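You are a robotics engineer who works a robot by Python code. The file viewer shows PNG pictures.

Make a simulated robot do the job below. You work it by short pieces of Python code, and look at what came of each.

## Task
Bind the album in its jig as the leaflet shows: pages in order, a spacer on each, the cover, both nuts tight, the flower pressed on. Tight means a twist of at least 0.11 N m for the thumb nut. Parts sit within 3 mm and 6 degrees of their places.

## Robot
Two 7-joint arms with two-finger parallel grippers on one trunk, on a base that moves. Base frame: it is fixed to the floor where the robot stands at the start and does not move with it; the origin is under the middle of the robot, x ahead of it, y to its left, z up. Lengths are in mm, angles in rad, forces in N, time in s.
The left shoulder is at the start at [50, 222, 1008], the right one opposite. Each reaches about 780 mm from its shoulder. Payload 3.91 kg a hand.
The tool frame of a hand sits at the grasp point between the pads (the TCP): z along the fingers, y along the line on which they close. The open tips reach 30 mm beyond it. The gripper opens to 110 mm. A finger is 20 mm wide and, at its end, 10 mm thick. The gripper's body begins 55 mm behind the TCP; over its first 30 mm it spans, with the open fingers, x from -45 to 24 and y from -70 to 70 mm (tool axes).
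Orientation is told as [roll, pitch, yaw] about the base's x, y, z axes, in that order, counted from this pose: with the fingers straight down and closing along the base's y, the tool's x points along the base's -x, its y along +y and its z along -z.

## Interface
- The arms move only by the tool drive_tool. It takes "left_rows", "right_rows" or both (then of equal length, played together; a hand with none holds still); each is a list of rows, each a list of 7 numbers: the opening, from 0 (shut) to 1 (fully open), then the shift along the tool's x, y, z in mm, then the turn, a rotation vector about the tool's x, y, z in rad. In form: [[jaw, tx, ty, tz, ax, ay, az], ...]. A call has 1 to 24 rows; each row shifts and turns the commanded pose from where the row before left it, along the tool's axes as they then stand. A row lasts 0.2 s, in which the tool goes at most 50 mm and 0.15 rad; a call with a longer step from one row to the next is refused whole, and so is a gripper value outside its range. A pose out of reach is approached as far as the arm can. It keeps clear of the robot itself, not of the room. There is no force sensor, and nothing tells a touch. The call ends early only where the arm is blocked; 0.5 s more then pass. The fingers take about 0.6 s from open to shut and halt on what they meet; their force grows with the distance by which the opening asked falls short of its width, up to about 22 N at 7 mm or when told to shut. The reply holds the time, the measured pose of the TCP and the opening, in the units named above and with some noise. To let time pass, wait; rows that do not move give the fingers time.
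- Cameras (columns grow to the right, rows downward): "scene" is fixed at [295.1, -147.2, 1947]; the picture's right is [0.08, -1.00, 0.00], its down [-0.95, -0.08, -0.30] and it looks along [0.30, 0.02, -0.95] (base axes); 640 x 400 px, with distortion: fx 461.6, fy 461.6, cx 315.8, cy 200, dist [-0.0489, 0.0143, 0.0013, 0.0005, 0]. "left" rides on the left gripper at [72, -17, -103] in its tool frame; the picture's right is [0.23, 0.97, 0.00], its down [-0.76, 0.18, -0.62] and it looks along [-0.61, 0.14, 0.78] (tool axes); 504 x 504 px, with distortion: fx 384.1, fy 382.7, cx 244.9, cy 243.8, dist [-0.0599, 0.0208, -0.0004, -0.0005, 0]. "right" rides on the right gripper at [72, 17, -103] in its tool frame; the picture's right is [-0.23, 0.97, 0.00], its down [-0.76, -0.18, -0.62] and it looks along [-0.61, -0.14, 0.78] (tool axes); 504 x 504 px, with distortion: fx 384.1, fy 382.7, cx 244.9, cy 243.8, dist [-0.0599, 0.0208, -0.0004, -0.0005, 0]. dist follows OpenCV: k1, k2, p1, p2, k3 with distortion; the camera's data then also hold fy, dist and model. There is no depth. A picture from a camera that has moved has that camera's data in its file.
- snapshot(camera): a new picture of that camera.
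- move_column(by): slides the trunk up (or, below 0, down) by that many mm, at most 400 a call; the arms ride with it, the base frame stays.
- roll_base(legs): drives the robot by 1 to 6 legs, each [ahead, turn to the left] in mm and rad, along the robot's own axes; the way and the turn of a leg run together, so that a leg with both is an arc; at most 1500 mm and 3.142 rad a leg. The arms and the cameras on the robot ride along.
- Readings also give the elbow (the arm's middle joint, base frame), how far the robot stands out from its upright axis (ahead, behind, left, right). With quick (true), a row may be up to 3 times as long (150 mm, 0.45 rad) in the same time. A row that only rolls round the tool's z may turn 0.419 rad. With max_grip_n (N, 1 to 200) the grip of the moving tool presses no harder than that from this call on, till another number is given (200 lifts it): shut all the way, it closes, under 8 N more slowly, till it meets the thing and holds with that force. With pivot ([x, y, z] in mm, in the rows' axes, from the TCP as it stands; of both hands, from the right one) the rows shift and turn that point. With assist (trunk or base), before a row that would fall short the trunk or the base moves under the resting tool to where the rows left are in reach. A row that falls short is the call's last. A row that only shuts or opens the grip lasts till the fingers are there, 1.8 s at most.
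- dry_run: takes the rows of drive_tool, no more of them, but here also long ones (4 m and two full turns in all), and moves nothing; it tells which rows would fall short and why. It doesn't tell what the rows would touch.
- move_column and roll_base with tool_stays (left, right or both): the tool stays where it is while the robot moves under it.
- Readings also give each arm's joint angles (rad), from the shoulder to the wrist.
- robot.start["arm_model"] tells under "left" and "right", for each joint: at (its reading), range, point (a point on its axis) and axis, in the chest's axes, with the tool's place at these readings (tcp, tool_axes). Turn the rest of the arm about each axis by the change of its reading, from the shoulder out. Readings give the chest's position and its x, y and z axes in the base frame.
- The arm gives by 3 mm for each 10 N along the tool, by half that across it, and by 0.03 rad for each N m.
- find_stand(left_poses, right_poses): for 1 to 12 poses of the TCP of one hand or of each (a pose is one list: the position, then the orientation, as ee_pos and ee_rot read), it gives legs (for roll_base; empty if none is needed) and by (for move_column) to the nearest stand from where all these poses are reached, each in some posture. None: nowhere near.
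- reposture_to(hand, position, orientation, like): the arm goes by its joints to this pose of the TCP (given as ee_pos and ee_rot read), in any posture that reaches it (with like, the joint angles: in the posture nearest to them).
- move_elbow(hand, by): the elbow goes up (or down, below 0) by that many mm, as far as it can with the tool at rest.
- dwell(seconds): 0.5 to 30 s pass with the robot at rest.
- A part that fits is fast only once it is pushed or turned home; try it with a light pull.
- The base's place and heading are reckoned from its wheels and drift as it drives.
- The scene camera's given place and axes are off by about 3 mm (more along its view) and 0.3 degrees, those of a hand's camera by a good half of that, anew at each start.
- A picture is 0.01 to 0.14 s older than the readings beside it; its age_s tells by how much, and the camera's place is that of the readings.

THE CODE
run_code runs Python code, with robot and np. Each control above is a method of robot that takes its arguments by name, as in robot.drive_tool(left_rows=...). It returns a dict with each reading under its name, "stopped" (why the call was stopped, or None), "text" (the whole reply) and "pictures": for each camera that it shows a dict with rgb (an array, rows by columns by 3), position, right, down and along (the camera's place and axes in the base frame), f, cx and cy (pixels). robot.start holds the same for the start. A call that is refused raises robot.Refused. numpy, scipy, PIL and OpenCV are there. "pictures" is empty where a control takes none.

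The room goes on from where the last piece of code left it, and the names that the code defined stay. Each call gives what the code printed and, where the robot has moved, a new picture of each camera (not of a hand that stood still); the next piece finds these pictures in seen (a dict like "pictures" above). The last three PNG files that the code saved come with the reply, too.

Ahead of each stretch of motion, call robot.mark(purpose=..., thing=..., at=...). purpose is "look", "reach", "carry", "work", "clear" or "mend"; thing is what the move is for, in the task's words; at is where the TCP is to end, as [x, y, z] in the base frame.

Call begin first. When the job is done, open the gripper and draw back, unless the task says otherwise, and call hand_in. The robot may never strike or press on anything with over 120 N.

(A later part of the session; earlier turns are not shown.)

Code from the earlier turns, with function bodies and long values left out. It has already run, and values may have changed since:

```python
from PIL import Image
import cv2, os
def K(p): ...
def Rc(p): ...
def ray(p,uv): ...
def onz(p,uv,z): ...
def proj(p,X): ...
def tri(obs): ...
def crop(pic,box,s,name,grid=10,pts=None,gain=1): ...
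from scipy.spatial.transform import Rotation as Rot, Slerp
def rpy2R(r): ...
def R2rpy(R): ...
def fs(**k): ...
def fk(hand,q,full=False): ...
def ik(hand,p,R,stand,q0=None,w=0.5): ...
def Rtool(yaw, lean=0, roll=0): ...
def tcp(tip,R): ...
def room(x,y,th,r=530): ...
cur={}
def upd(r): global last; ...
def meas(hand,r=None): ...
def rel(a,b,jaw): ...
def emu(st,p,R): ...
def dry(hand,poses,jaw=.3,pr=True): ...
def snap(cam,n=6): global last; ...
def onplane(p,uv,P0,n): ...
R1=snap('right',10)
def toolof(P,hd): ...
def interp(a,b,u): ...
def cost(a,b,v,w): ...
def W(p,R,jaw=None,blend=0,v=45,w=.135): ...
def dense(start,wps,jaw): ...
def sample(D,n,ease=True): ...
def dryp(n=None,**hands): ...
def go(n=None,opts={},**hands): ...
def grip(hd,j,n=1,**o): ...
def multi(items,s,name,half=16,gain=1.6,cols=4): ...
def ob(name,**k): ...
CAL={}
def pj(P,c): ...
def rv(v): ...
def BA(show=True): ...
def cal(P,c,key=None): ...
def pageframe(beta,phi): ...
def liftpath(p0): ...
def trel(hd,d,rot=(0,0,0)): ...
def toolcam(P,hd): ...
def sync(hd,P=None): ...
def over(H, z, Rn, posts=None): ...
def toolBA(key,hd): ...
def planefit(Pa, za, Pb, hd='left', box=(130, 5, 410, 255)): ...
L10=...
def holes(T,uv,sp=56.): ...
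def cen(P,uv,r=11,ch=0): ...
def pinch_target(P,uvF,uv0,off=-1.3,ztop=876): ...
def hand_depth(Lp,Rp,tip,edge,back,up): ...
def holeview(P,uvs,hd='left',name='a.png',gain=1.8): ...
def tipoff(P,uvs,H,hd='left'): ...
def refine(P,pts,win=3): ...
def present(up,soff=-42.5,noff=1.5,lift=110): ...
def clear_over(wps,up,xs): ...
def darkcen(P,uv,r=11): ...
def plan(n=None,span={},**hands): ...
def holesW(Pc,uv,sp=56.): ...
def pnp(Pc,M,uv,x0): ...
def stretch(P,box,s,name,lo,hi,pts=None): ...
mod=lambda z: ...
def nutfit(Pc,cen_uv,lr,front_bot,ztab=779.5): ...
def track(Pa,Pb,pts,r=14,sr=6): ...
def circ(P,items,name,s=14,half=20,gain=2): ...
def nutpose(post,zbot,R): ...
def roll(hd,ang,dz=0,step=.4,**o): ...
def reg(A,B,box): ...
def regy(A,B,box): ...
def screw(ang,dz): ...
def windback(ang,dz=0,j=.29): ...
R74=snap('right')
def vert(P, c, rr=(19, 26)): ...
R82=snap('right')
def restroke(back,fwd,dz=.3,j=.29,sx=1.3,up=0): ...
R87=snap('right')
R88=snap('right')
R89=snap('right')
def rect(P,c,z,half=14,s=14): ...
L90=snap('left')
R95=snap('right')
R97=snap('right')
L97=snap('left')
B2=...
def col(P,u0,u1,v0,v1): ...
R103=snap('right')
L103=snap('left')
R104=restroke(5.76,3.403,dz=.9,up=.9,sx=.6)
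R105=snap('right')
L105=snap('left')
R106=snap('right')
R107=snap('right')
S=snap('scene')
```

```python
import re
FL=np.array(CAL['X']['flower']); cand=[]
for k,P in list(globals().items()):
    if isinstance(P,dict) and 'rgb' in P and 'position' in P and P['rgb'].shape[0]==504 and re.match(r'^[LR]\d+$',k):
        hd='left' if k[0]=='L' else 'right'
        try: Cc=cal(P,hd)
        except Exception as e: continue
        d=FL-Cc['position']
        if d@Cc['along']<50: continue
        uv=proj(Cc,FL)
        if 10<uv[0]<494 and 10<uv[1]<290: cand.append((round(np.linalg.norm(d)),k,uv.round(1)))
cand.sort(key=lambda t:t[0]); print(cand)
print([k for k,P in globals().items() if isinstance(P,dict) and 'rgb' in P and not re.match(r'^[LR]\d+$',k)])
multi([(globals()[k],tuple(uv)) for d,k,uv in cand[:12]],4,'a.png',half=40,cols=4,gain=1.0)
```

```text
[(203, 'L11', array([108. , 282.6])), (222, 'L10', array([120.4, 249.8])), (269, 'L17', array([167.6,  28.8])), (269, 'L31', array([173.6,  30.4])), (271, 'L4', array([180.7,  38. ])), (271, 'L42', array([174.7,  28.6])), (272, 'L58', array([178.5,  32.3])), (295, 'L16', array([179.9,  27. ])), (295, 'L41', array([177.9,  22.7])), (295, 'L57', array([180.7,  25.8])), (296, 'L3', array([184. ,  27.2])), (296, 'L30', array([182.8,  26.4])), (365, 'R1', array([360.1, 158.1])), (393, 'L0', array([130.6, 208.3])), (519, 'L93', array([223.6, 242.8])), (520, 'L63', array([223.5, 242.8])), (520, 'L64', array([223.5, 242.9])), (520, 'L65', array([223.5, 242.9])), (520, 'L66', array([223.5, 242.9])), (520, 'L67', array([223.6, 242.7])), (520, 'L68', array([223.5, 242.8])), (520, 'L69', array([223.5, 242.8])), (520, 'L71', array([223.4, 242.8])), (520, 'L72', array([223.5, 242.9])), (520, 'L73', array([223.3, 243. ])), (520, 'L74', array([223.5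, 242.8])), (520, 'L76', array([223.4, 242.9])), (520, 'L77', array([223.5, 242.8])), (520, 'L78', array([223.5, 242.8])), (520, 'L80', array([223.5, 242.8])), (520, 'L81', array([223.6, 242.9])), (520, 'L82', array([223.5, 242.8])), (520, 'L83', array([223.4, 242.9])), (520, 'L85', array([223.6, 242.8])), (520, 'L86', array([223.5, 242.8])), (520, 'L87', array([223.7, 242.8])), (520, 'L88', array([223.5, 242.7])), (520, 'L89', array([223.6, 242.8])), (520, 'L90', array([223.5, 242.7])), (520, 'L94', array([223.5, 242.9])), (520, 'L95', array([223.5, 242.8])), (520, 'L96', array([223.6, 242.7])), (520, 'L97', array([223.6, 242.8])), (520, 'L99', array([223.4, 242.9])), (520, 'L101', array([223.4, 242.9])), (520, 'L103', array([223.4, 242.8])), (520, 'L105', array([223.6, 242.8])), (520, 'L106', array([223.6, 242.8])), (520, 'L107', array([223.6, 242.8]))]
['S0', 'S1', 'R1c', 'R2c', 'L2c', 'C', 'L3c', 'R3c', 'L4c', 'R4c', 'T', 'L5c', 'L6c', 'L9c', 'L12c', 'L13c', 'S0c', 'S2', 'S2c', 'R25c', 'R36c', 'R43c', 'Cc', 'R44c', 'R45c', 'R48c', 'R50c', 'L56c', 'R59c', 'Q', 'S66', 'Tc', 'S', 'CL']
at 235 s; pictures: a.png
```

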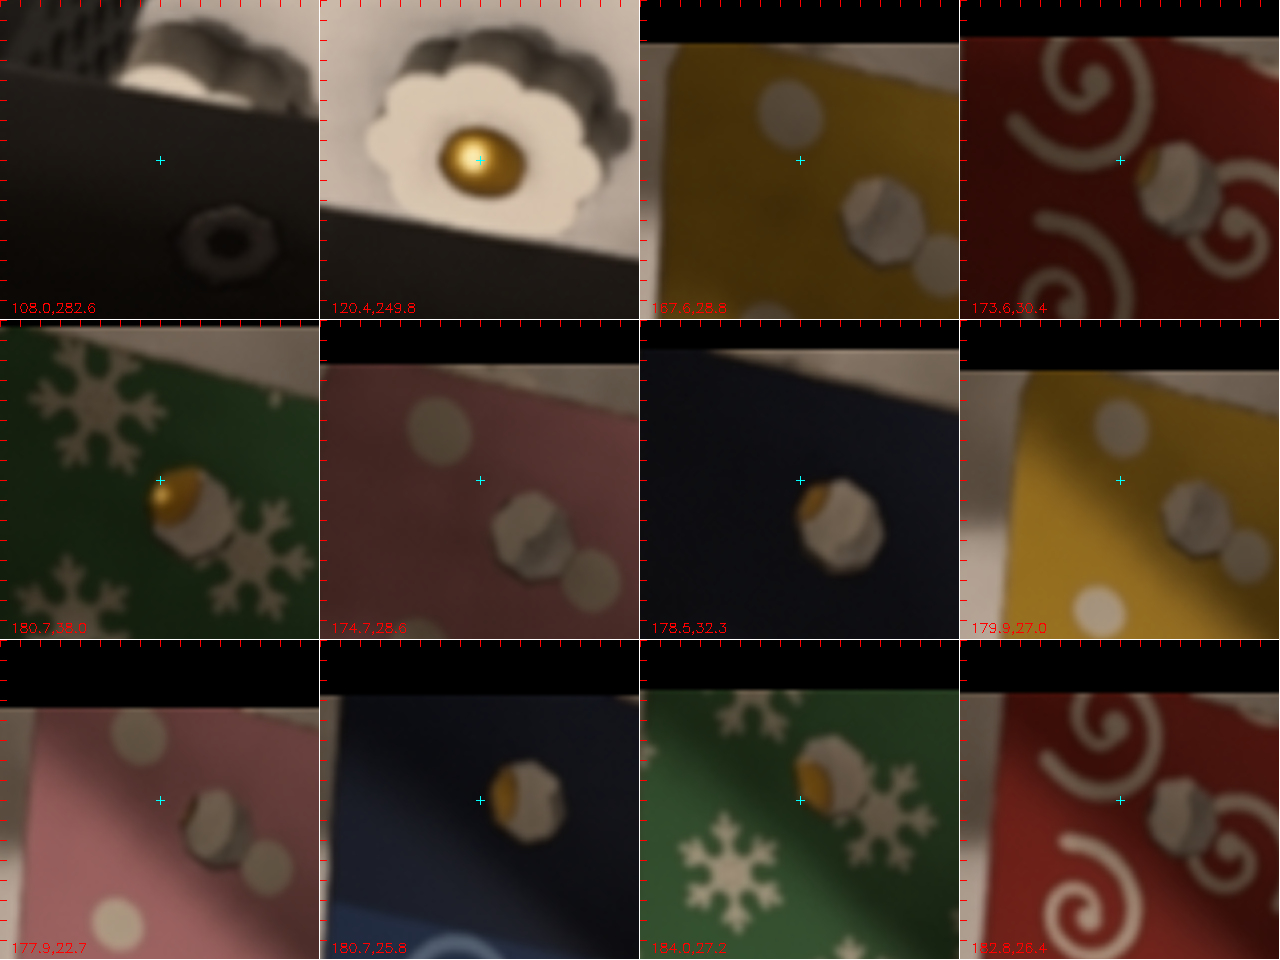

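```python
def rectify(Cc,c,z,half=24,s=10,gain=1.3):
    g=(np.arange(2*half*s)/s-half)
    X,Y=np.meshgrid(c[0]+g,c[1]-g); uv=proj(Cc,np.stack([X.ravel(),Y.ravel(),np.full(X.size,z)],1))
    uv=np.array(uv).reshape(X.shape+(2,)).astype(np.float32)
    im=cv2.remap(Cc['rgb'],uv[...,0],uv[...,1],cv2.INTER_CUBIC); im=np.ascontiguousarray((255*(im/255.)**(1/gain)).astype(np.uint8))
    for r_ in (5,10,15): cv2.circle(im,(half*s,half*s),r_*s,(0,200,255),1)
    return im
Image.fromarray(np.hstack([rectify(cal(L10,'left'),FL,787.5),rectify(cal(R1,'right'),FL,787.5)])).save('a.png')
# best views of the leaflet's last panels
LP=np.array([812,20,810.]); cand=[]
for k,P in list(globals().items()):
    if isinstance(P,dict) and 'rgb' in P and re.match(r'^[LR]\d+$',k):
        Cc=cal(P,'left' if k[0]=='L' else 'right'); d=LP-Cc['position']
        if d@Cc['along']<50: continue
        uv=proj(Cc,LP)
        if 10<uv[0]<494 and 10<uv[1]<290: cand.append((round(np.linalg.norm(d)),k,uv.round(1)))
cand.sort(key=lambda t:t[0]); print(cand[:14])
crop(S,(125,95,310,160),7,'b.png',grid=0)
multi([(globals()[k],tuple(uv)) for d,k,uv in cand[:4]],3,'c.png',half=110,cols=2,gain=1.2)
```

```text
[(375, 'R1', array([194.8, 238.2])), (383, 'L31', array([345.5,  50.4])), (384, 'L17', array([338.7,  47.8])), (385, 'L42', array([345.2,  47.8])), (387, 'L4', array([348.1,  56.6])), (387, 'L58', array([346.8,  52.1])), (408, 'L41', array([338.3,  44.5])), (409, 'L16', array([338.6,  47.1])), (409, 'L57', array([340.3,  46.5])), (410, 'L30', array([341.2,  48.7])), (411, 'L3', array([341.4,  48. ])), (679, 'L93', array([238. , 278.3])), (680, 'L63', array([237.9, 278.2])), (680, 'L64', array([237.9, 278.3]))]
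at 235 s; pictures: a.png, b.png, c.png
```

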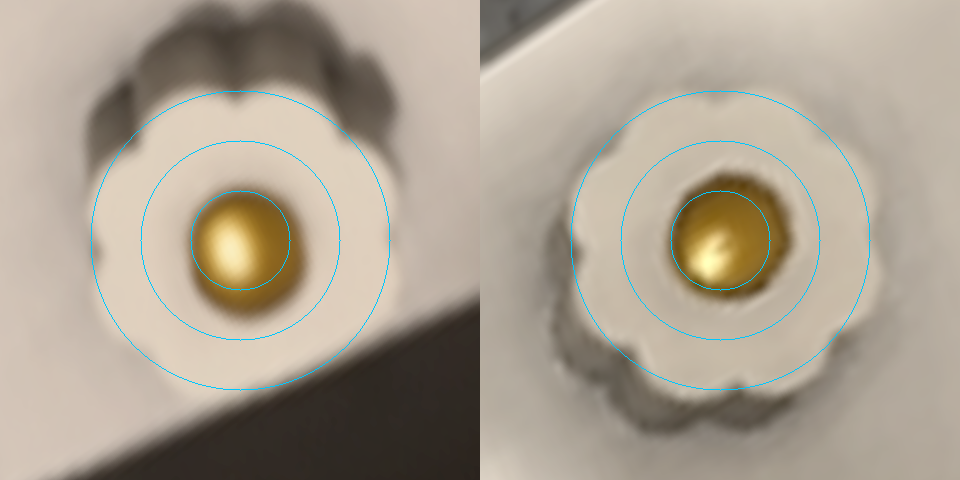

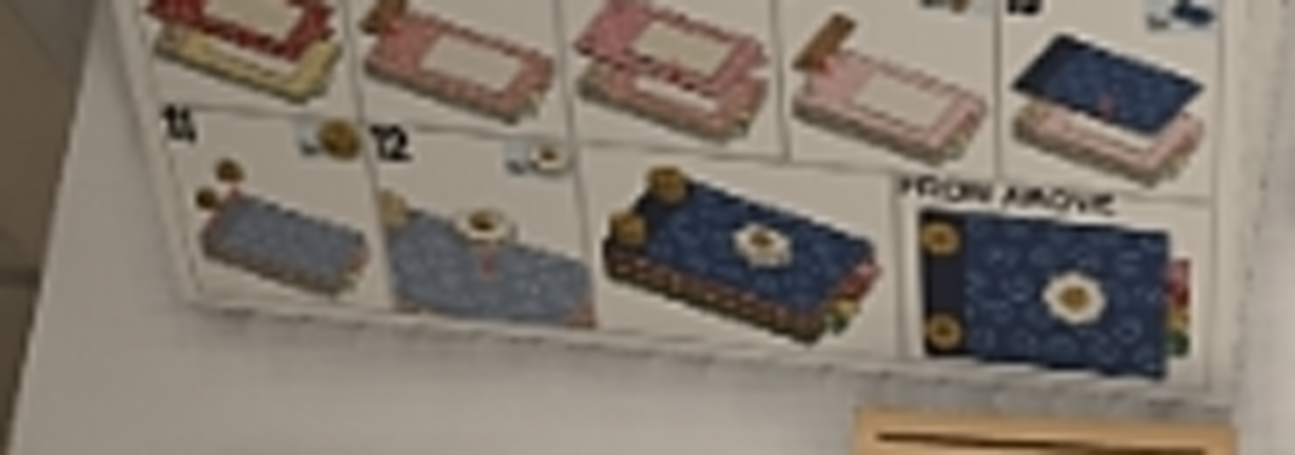

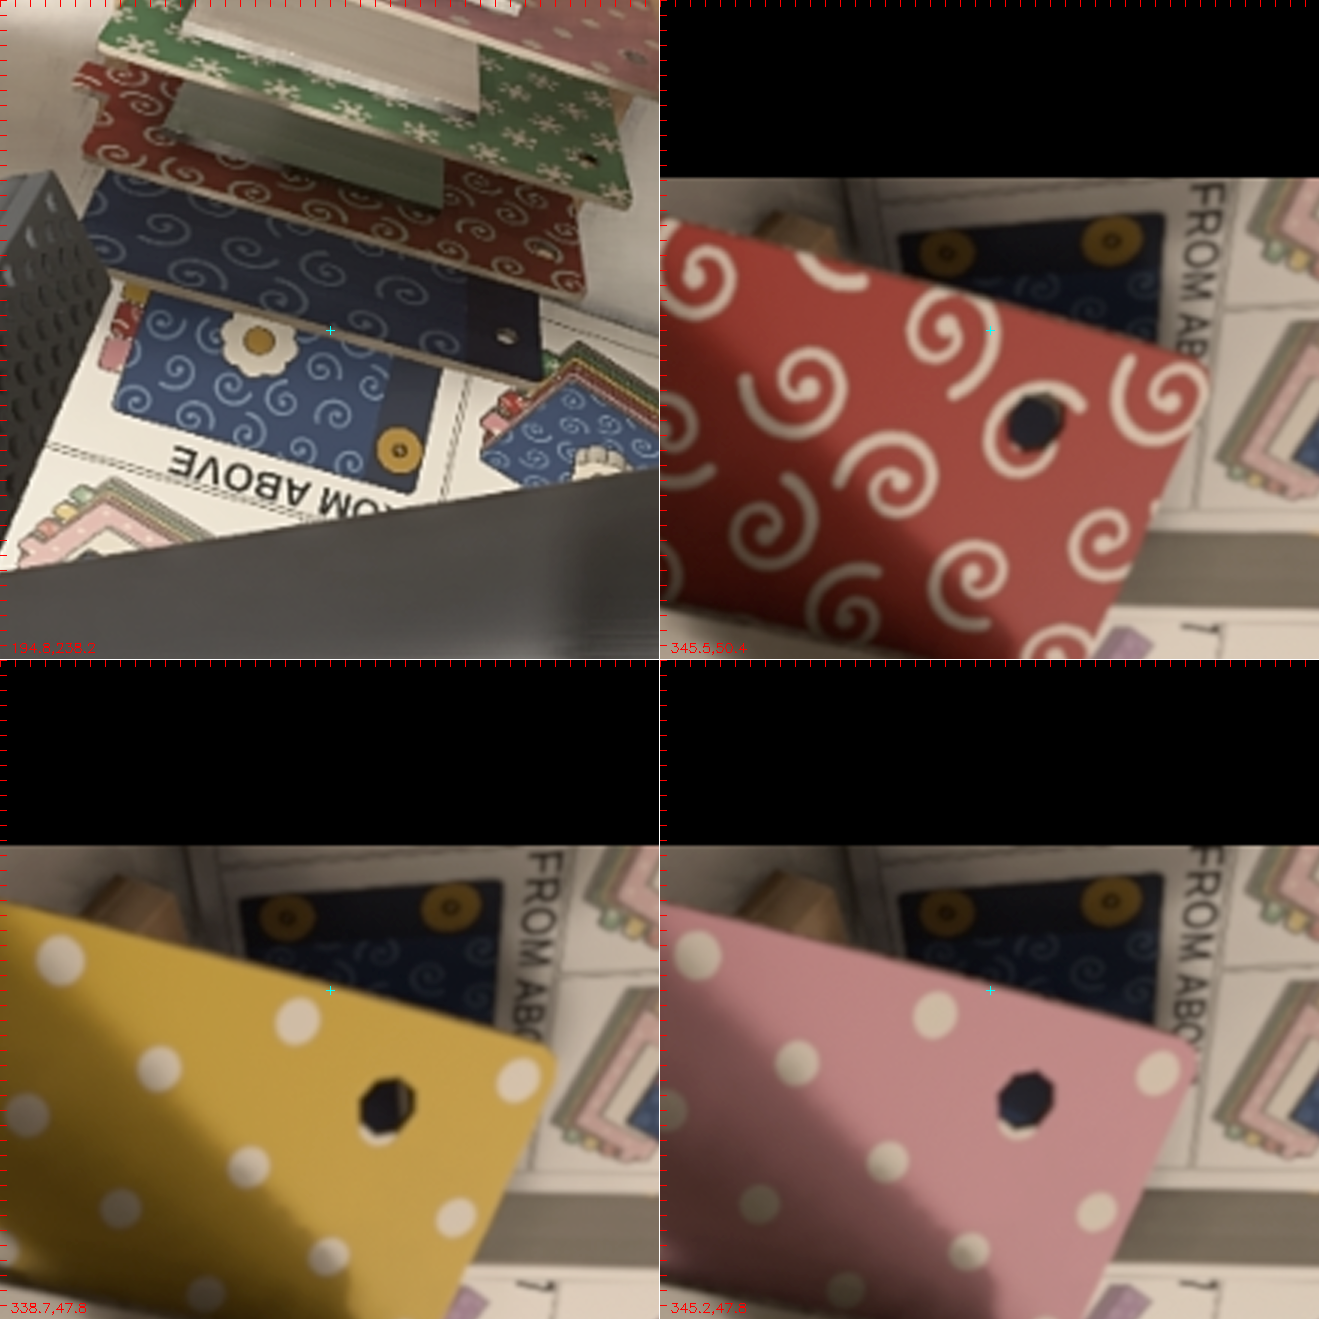

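```python
crop(R1,(110,205,245,305),9,'a.png',grid=10)
# local affine from the two cover edges + top edge
def t(x,y): return np.array([194.8+(x-330)/3,238.2+(y-330)/3])
A_=t(112,410);B_=t(414,493);Cc_=t(441,370);D_=t(149,293)
src=np.float32([A_,B_,Cc_,D_]); print(src)
```

```text
[[122.133 264.867]
 [222.8   292.533]
 [231.8   251.533]
 [134.467 225.867]]
at 235 s; pictures: a.png
```

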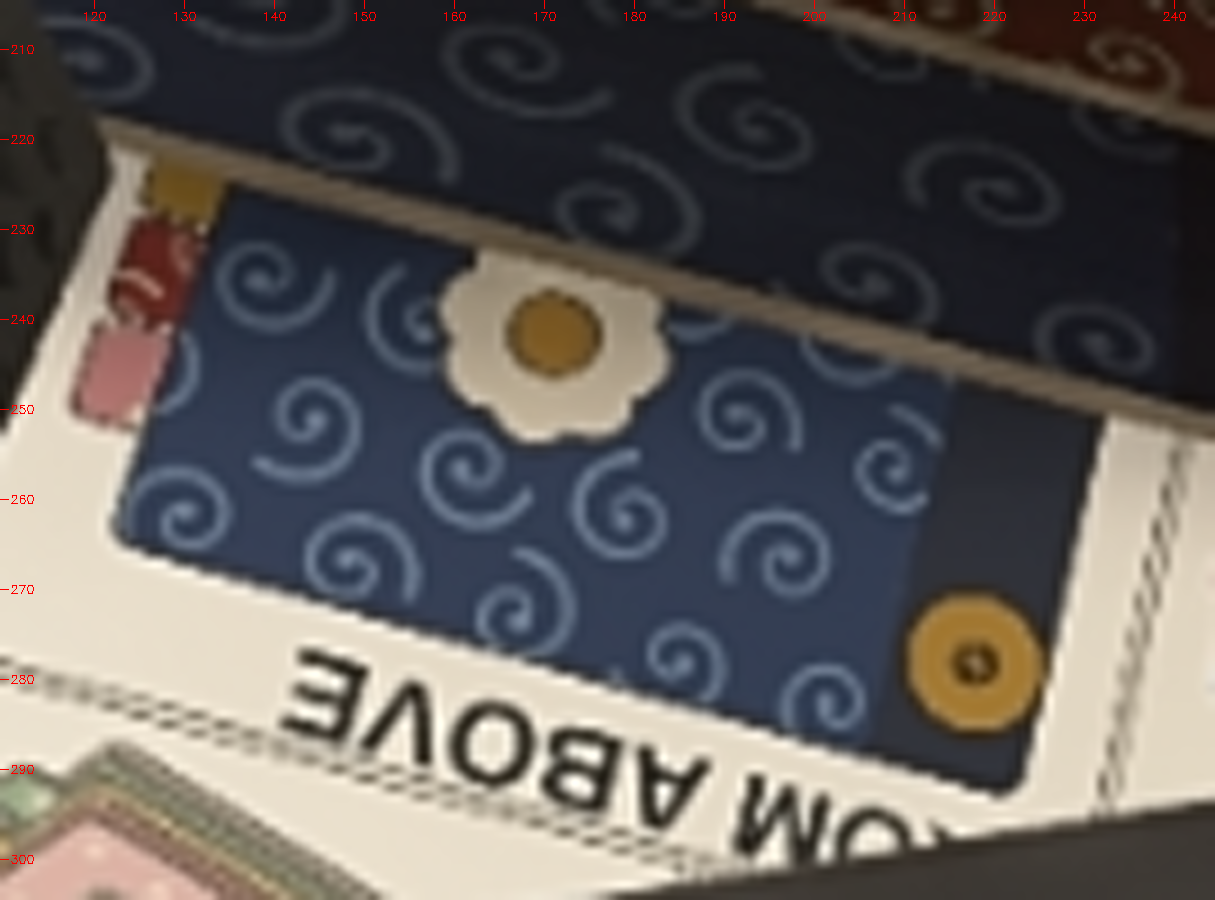

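```python
robot.mark(purpose='clear',thing='second nut',at=[580,325,885])
grip('right',.32)
RFl=Rtool(np.radians(-86.5)); p0=cur['right'][0]
path=[W([p0[0],p0[1],884],cur['right'][1],.34,blend=14),W([660,185,880],Rtool(-1.72),.48,blend=30),W([688.6,135.3,846],RFl,.48)]
dryp(right=path)
robot.mark(purpose='reach',thing='flower',at=[688,136,812])
go(right=path)
R108=snap('right');L108=snap('left')
C=cal(R108,'right'); print(toolof(R108,'right')[0],proj(C,FL))
Image.fromarray(np.hstack([rectify(C,FL,z,half=22,s=14) for z in (787.5,780)])).save('a.png')
crop(R108,(190,100,290,200),9,'b.png')
ims=[cv2.resize(P['rgb'][120:260,100:300],None,fx=3.3,fy=3.3,interpolation=cv2.INTER_CUBIC)[::-1,::-1] for P in (L90,L108)]
im=np.hstack(ims); Image.fromarray((255*(im/255.)**(1/1.6)).astype(np.uint8)).save('c.png')
```

```text
right grip 34.4 None [579.  323.9 856. ]
dry 10 every row is in reach
right t 238.0 N 10 pos [691.5 131.4 848.4] err [ 2.9 -3.9  2.4] [0.003 0.002 0.009] open 52.6 q [ 1.56  0.52 -1.46  1.62 -1.58  1.67  0.05]
[690.767 133.435 851.537] [239.089 139.362]
at 238 s; pictures: scene, right, a.png, b.png, c.png
```

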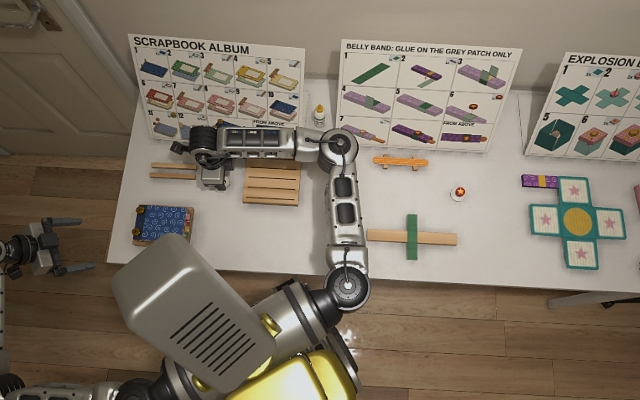

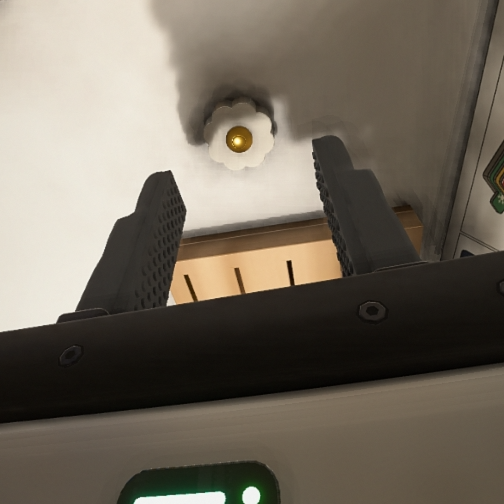

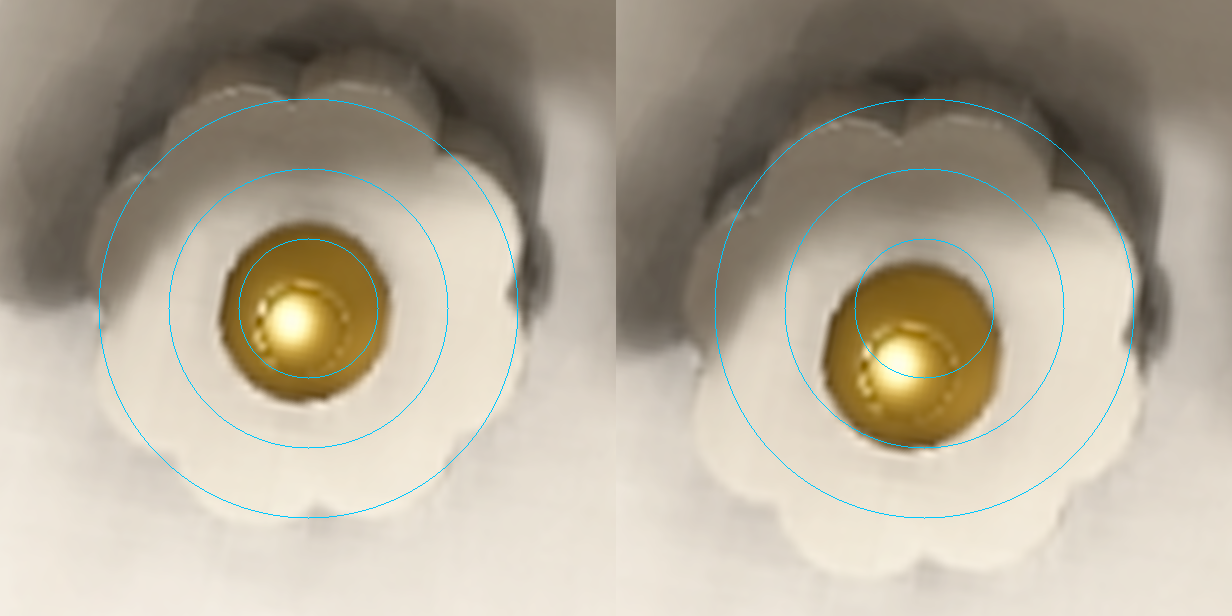

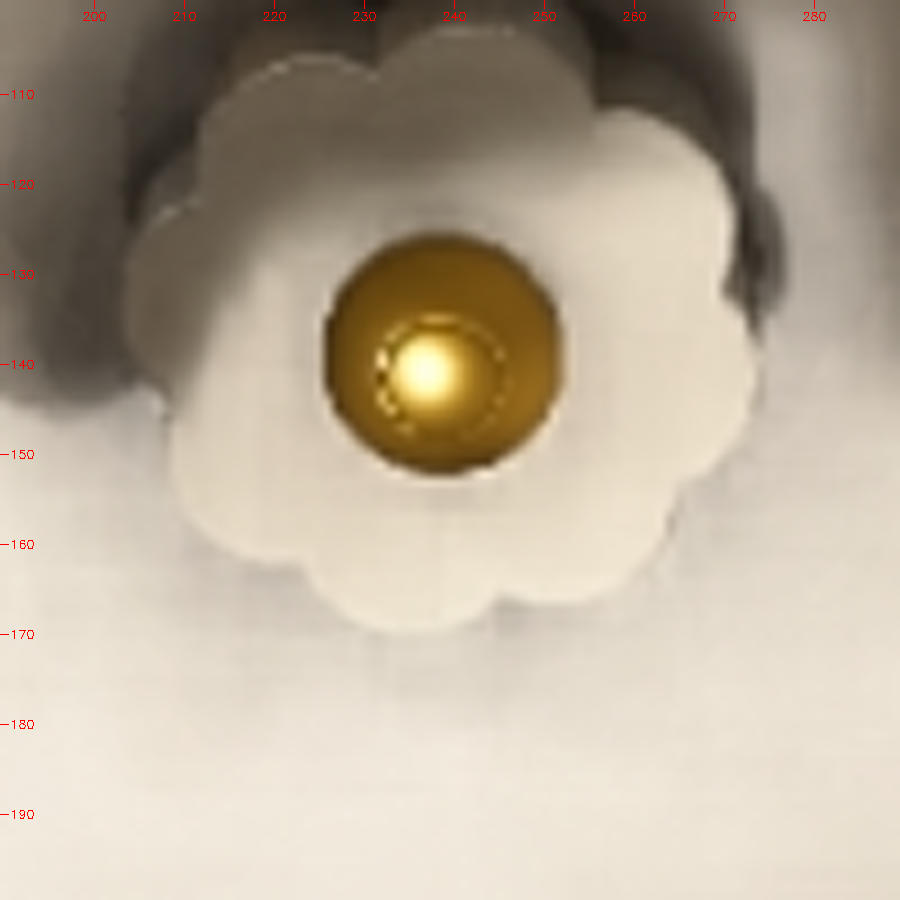

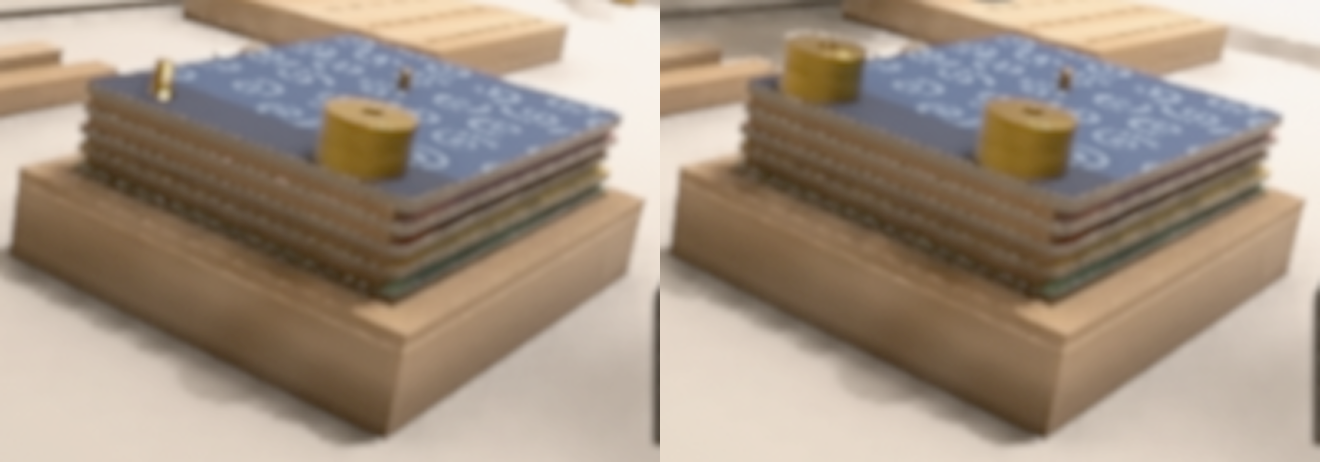

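```python
def flowerfit(Cc,uvs,z):
    X=np.array([onz(Cc,uv,z) for uv in uvs]); c=X.mean(0); d=X-c
    a=np.arctan2(d[:,1],d[:,0]); ph=np.angle(np.exp(8j*a).mean())/8
    return c,np.degrees(ph),np.hypot(d[:,0],d[:,1]).round(1)
NO=[(231.5,108.3),(255.8,112.2),(269.8,131.8),(264.8,153.6),(244.8,165.8),(223,162.2),(208.3,144.5),(211.7,122)]
c,phd,rr=flowerfit(C,NO,787); print(c,phd,rr)
tp,TR=toolof(R108,'right'); print(tp, Rot.from_matrix(TR@RFl.T).as_rotvec())
RFl=Rtool(np.radians(phd-90))
go(right=[W([c[0]-1.2,c[1]+1.2,814.5],RFl,.42,v=16)])
R109=snap('right'); tp,TR=toolof(R109,'right'); print(tp)
crop(R109,(170,120,320,240),7,'b.png')
```

```text
[688.155 135.542 787.   ] 3.354464413645246 [14.1 14.2 14.4 14.3 14.2 14.2 14.4 14.2]
[690.767 133.435 851.537] [0.005 0.001 0.01 ]
right t 238.8 N 2 pos [689.9 134.6 816.8] err [ 2.9 -2.1  2.3] [-0.004  0.001  0.011] open 46.9 q [ 1.5   0.52 -1.49  1.62 -1.62  1.62  0.05]
[688.127 135.031 817.873]
at 239 s; pictures: scene, right, b.png
```

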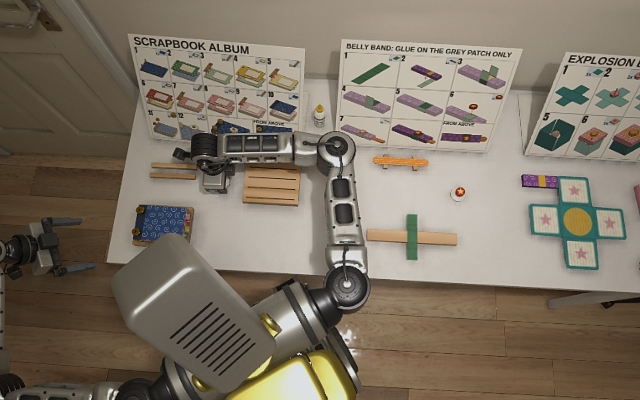

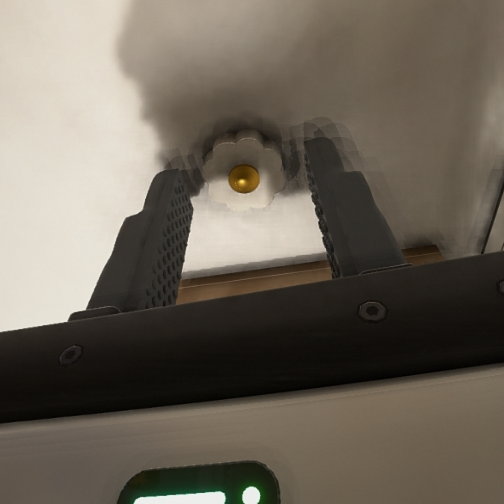

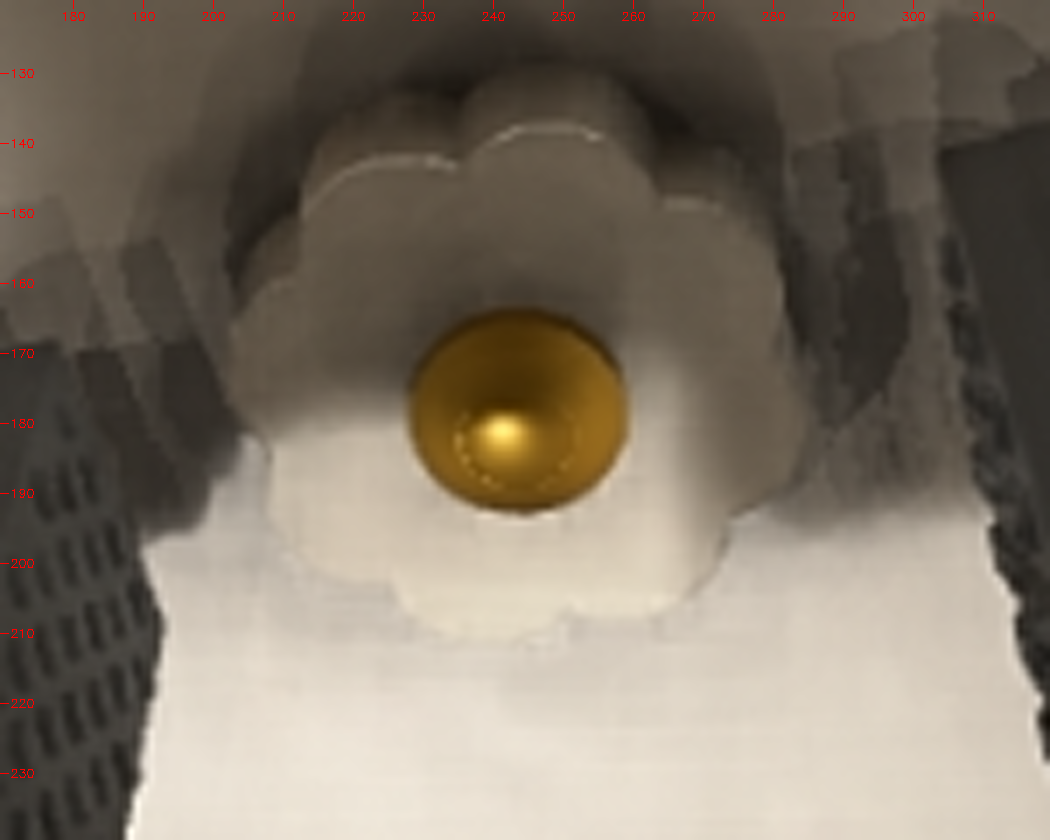

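```python
NO2=[(235.3,143.3),(263.3,147.8),(280,170),(274,193.5),(250.3,206.5),(225.7,202.5),(208,184.5),(212.5,158.5)]
Tc=toolcam(R109,'right'); c,phd,rr=flowerfit(Tc,NO2,30.5); print(c,phd,rr)
p,R=trel('right',[c[0],c[1],5.4])
go(right=[W(p,R,.36,v=10)])
R110=snap('right',6); print(toolof(R110,'right')[0])
grip('right',0)
R111=snap('right',6); print(toolof(R111,'right')[0])
multi([(R110,(245,183)),(R111,(245,183))],5,'a.png',half=65,cols=2,gain=1.4)
```

```text
[ 0.173 -0.411 30.5  ] 0.5030639142072139 [14.1 14.1 14.2 14.3 14.  13.9 14.4 14. ]
right t 239.6 N 1 pos [688.6 136.9 811.6] err [2.1 0.  2.5] [-0.004  0.001  0.011] open 39.5 q [ 1.5   0.51 -1.5   1.61 -1.63  1.61  0.05]
[686.922 137.367 812.519]
right grip 29.7 None [688.7 136.8 811.5]
[687.05  137.278 812.408]
at 240 s; pictures: scene, right, a.png
```

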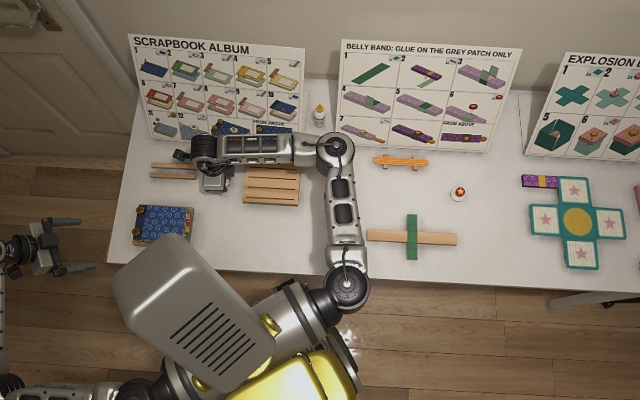

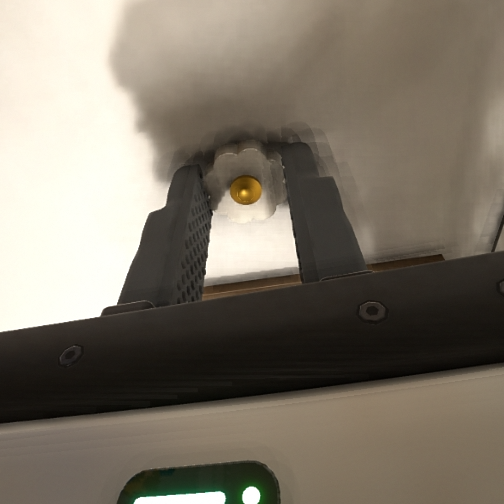

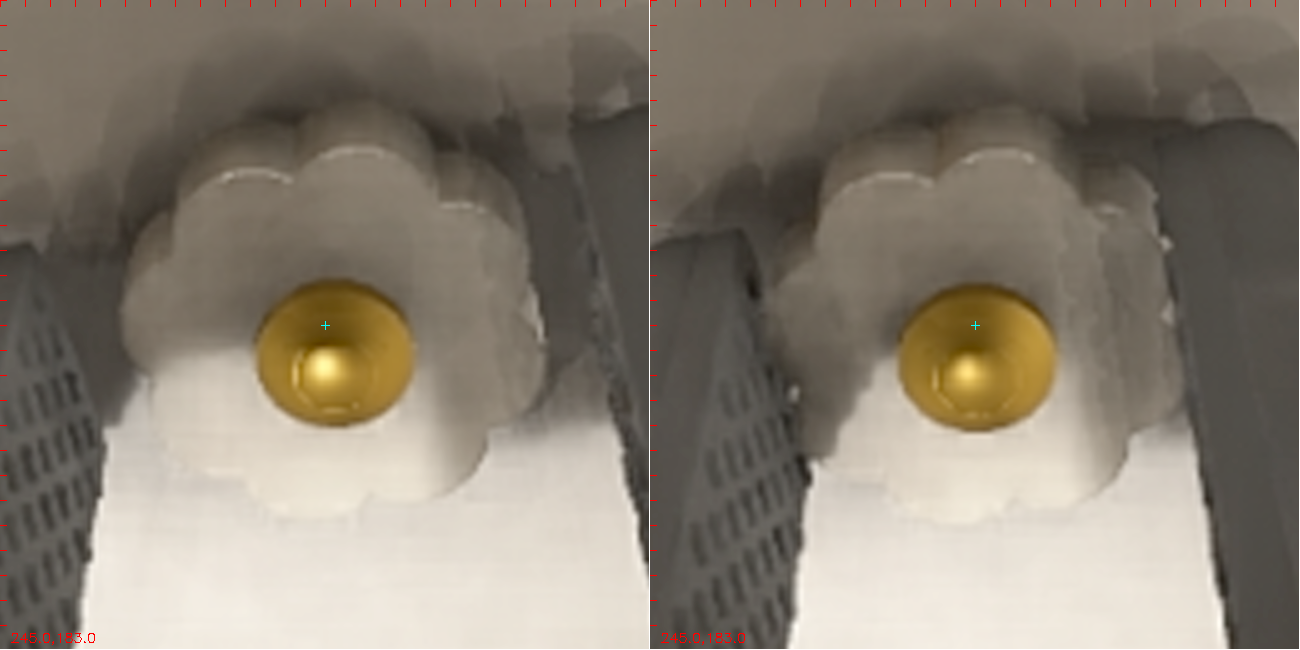

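```python
Tc=toolcam(R111,'right')
NO3=[(237.4,155),(267,160),(276,204.4),(252.4,218),(227,214.4),(213,169)]
for z in (24,25,26): print(flowerfit(Tc,NO3,z))
ST=np.array([553.6,256.6,824.5])
PP=(R87,R88,R89,R95,R97,R103,R74,R82)
tiles=[rectify(cal(P,'right'),ST,824.5,half=16,s=10,gain=1.5) for P in PP]
Image.fromarray(np.vstack([np.hstack(tiles[:4]),np.hstack(tiles[4:])])).save('a.png')
multi([(L108,tuple(proj(cal(L108,'left'),ST)))],20,'b.png',half=14,cols=1)
```

```text
(array([-1.212,  0.044, 24.   ]), np.float64(0.9606755455893118), array([13.8, 13.9, 13.9, 14. , 14.1, 14.3]))
(array([-1.781, -0.086, 25.   ]), np.float64(0.9606755455893183), array([13.9, 14. , 14. , 14.1, 14.2, 14.4]))
(array([-2.35 , -0.216, 26.   ]), np.float64(0.9606755455893029), array([14. , 14.1, 14.1, 14.2, 14.3, 14.5]))
at 240 s; pictures: a.png, b.png
```

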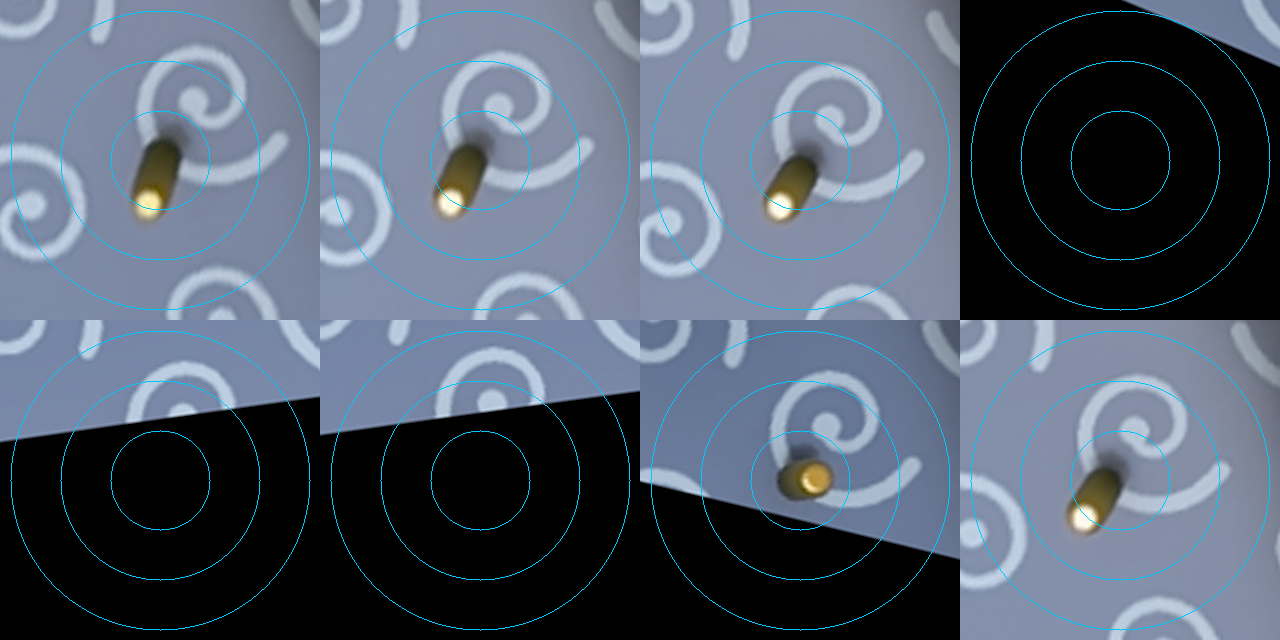

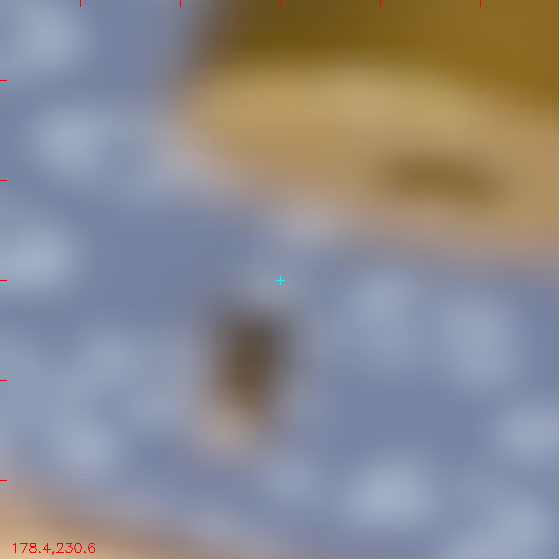

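```python
FT=np.array([-1.7,-.1,32.0]); RS=Rtool(np.radians(-65.4)); ST=np.array([553.3,256.3,824.5])
def fpose(z,d=(0,0)): return np.array([ST[0]+d[0],ST[1]+d[1],z])-RS@FT
p0=cur['right'][0]
path=[W([p0[0],p0[1],850],cur['right'][1],0,blend=22),W([600,215,884],Rtool(-1.24),0,blend=30),W(fpose(837),RS,0,v=30)]
dryp(right=path)
robot.mark(purpose='carry',thing='flower',at=[554,258,857])
go(right=path)
R112=snap('right');L112=snap('left')
C=cal(R112,'right'); tp,TR=toolof(R112,'right'); print(tp,tp+TR@FT)
Image.fromarray(np.hstack([rectify(cal(P,'right'),ST,824.5,half=64,s=5,gain=1.5) for P in (R89,R112)])).save('a.png')
CL=cal(L112,'left')
crop(L112,(140,205,220,275),12,'b.png',pts=proj(CL,np.array([tp+TR@FT,ST+[0,0,6]])),gain=1.3)
multi([(R111,(245,183)),(R112,(245,183))],5,'c.png',half=65,cols=2,gain=1.4)
```

```text
dry 7 every row is in reach
right t 242.2 N 7 pos [552.9 256.7 870.4] err [ 0.2 -1.2  1.4] [-0.002 -0.002  0.005] open 29.7 q [ 1.61  0.   -1.45  1.37 -1.55  1.7  -0.04]
[551.417 258.353 871.279] [552.037 256.689 839.283]
at 242 s; pictures: scene, right, a.png, b.png, c.png
```

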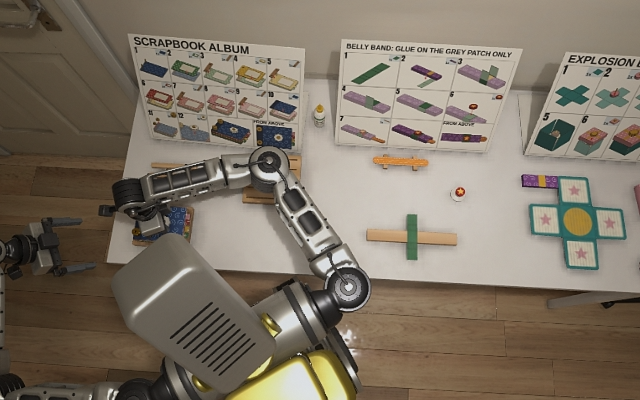

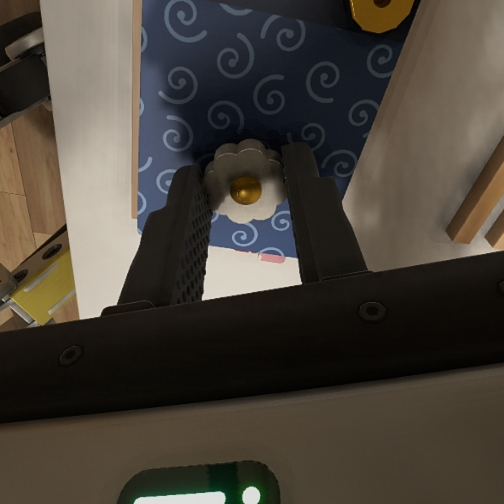

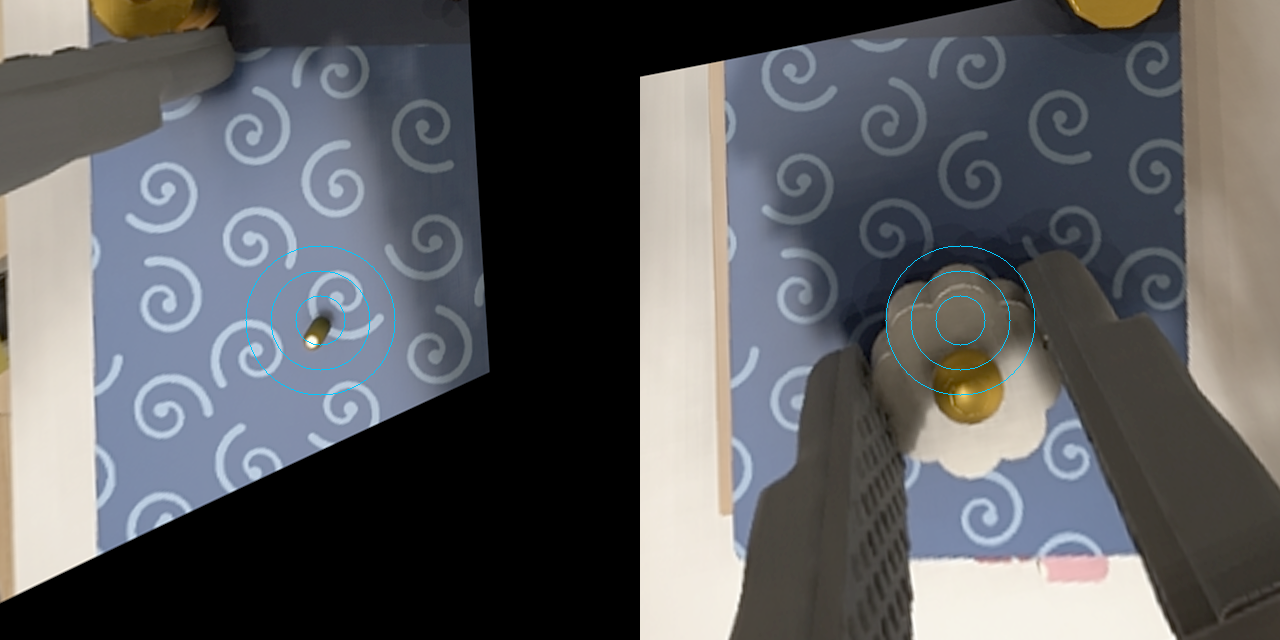

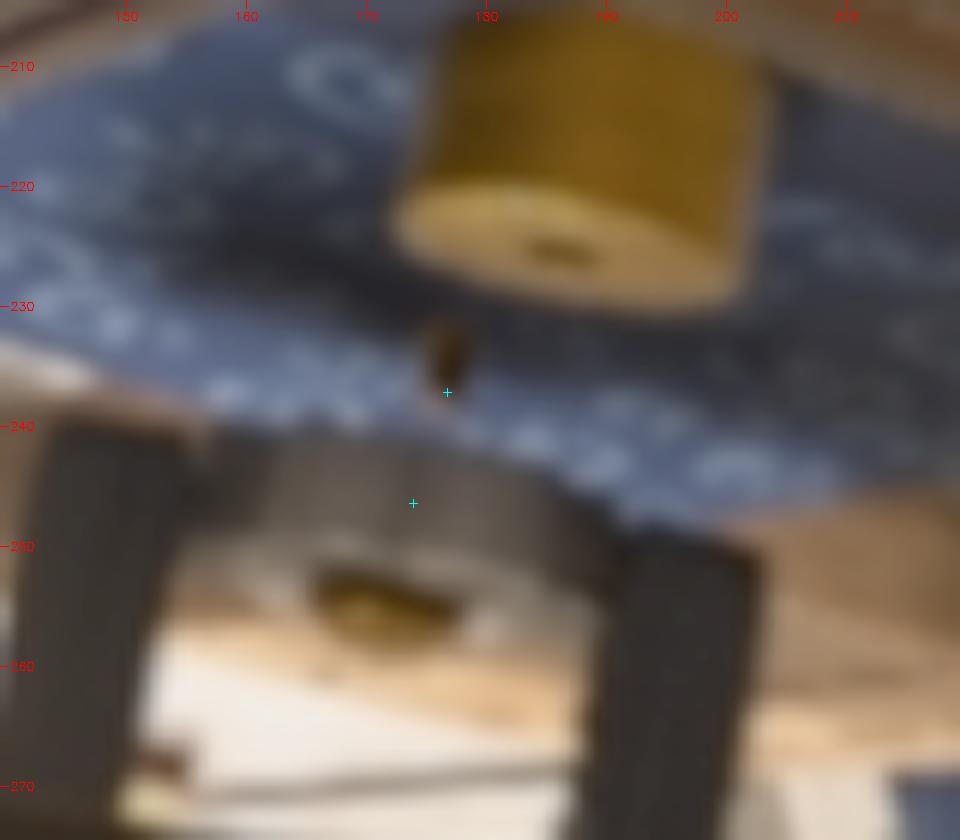

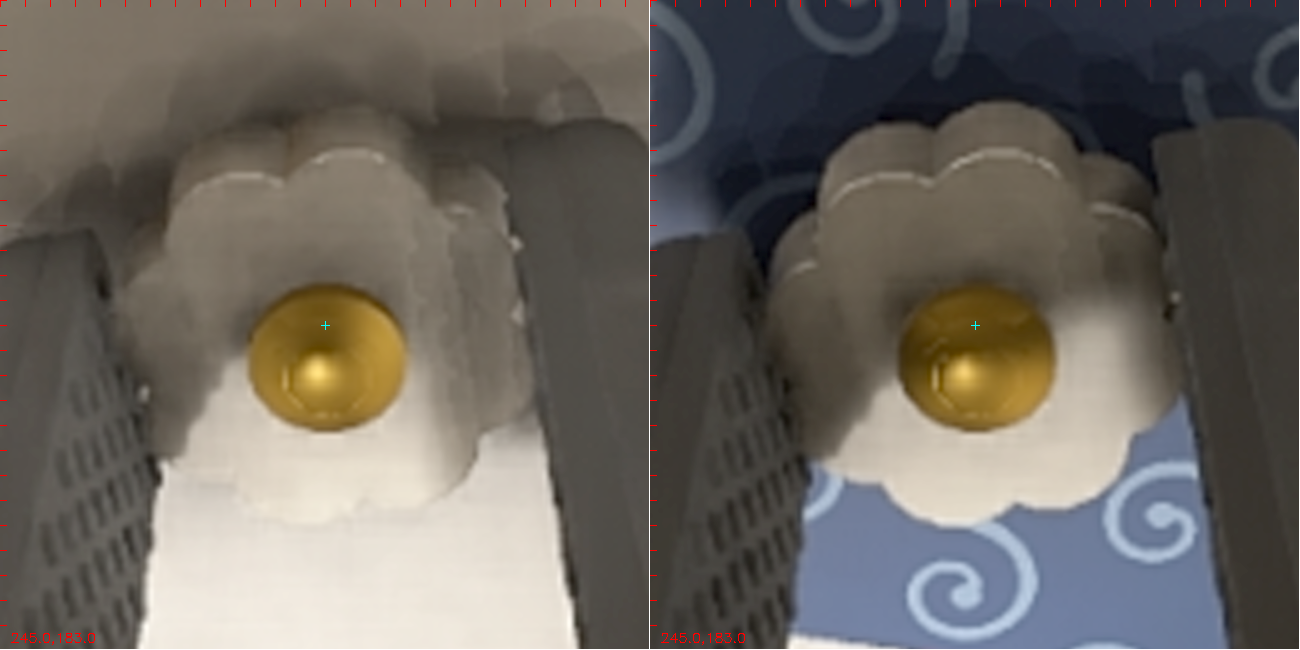

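```python
p0=cur['right'][0]; print(p0)
go(right=[W(p0+[1.4,.4,-4],RS,0,v=5),W(p0+[1.4,.4,-11],RS,0,v=4)])
R113=snap('right');L113=snap('left')
C=cal(R113,'right'); tp,TR=toolof(R113,'right'); print(tp,tp+TR@FT)
Image.fromarray(np.hstack([rectify(cal(P,'right'),ST,824.5,half=64,s=5,gain=1.5) for P in (R89,R113)])).save('a.png')
CL=cal(L113,'left')
crop(L113,(140,205,220,275),12,'b.png',pts=proj(CL,np.array([tp+TR@FT,ST+[0,0,6]])),gain=1.5)
multi([(R112,(245,183)),(R113,(245,183))],5,'c.png',half=65,cols=2,gain=1.4)
```

```text
[552.683 257.887 869.   ]
right t 243.2 N 4 pos [555.4 257.8 863.4] err [ 1.3 -0.5  5.4] [-0.    -0.002  0.003] open 29.7 q [ 1.6   0.01 -1.46  1.38 -1.56  1.68 -0.04]
[553.947 257.803 863.952] [554.591 256.244 831.951]
at 243 s; pictures: scene, right, a.png, b.png, c.png
```

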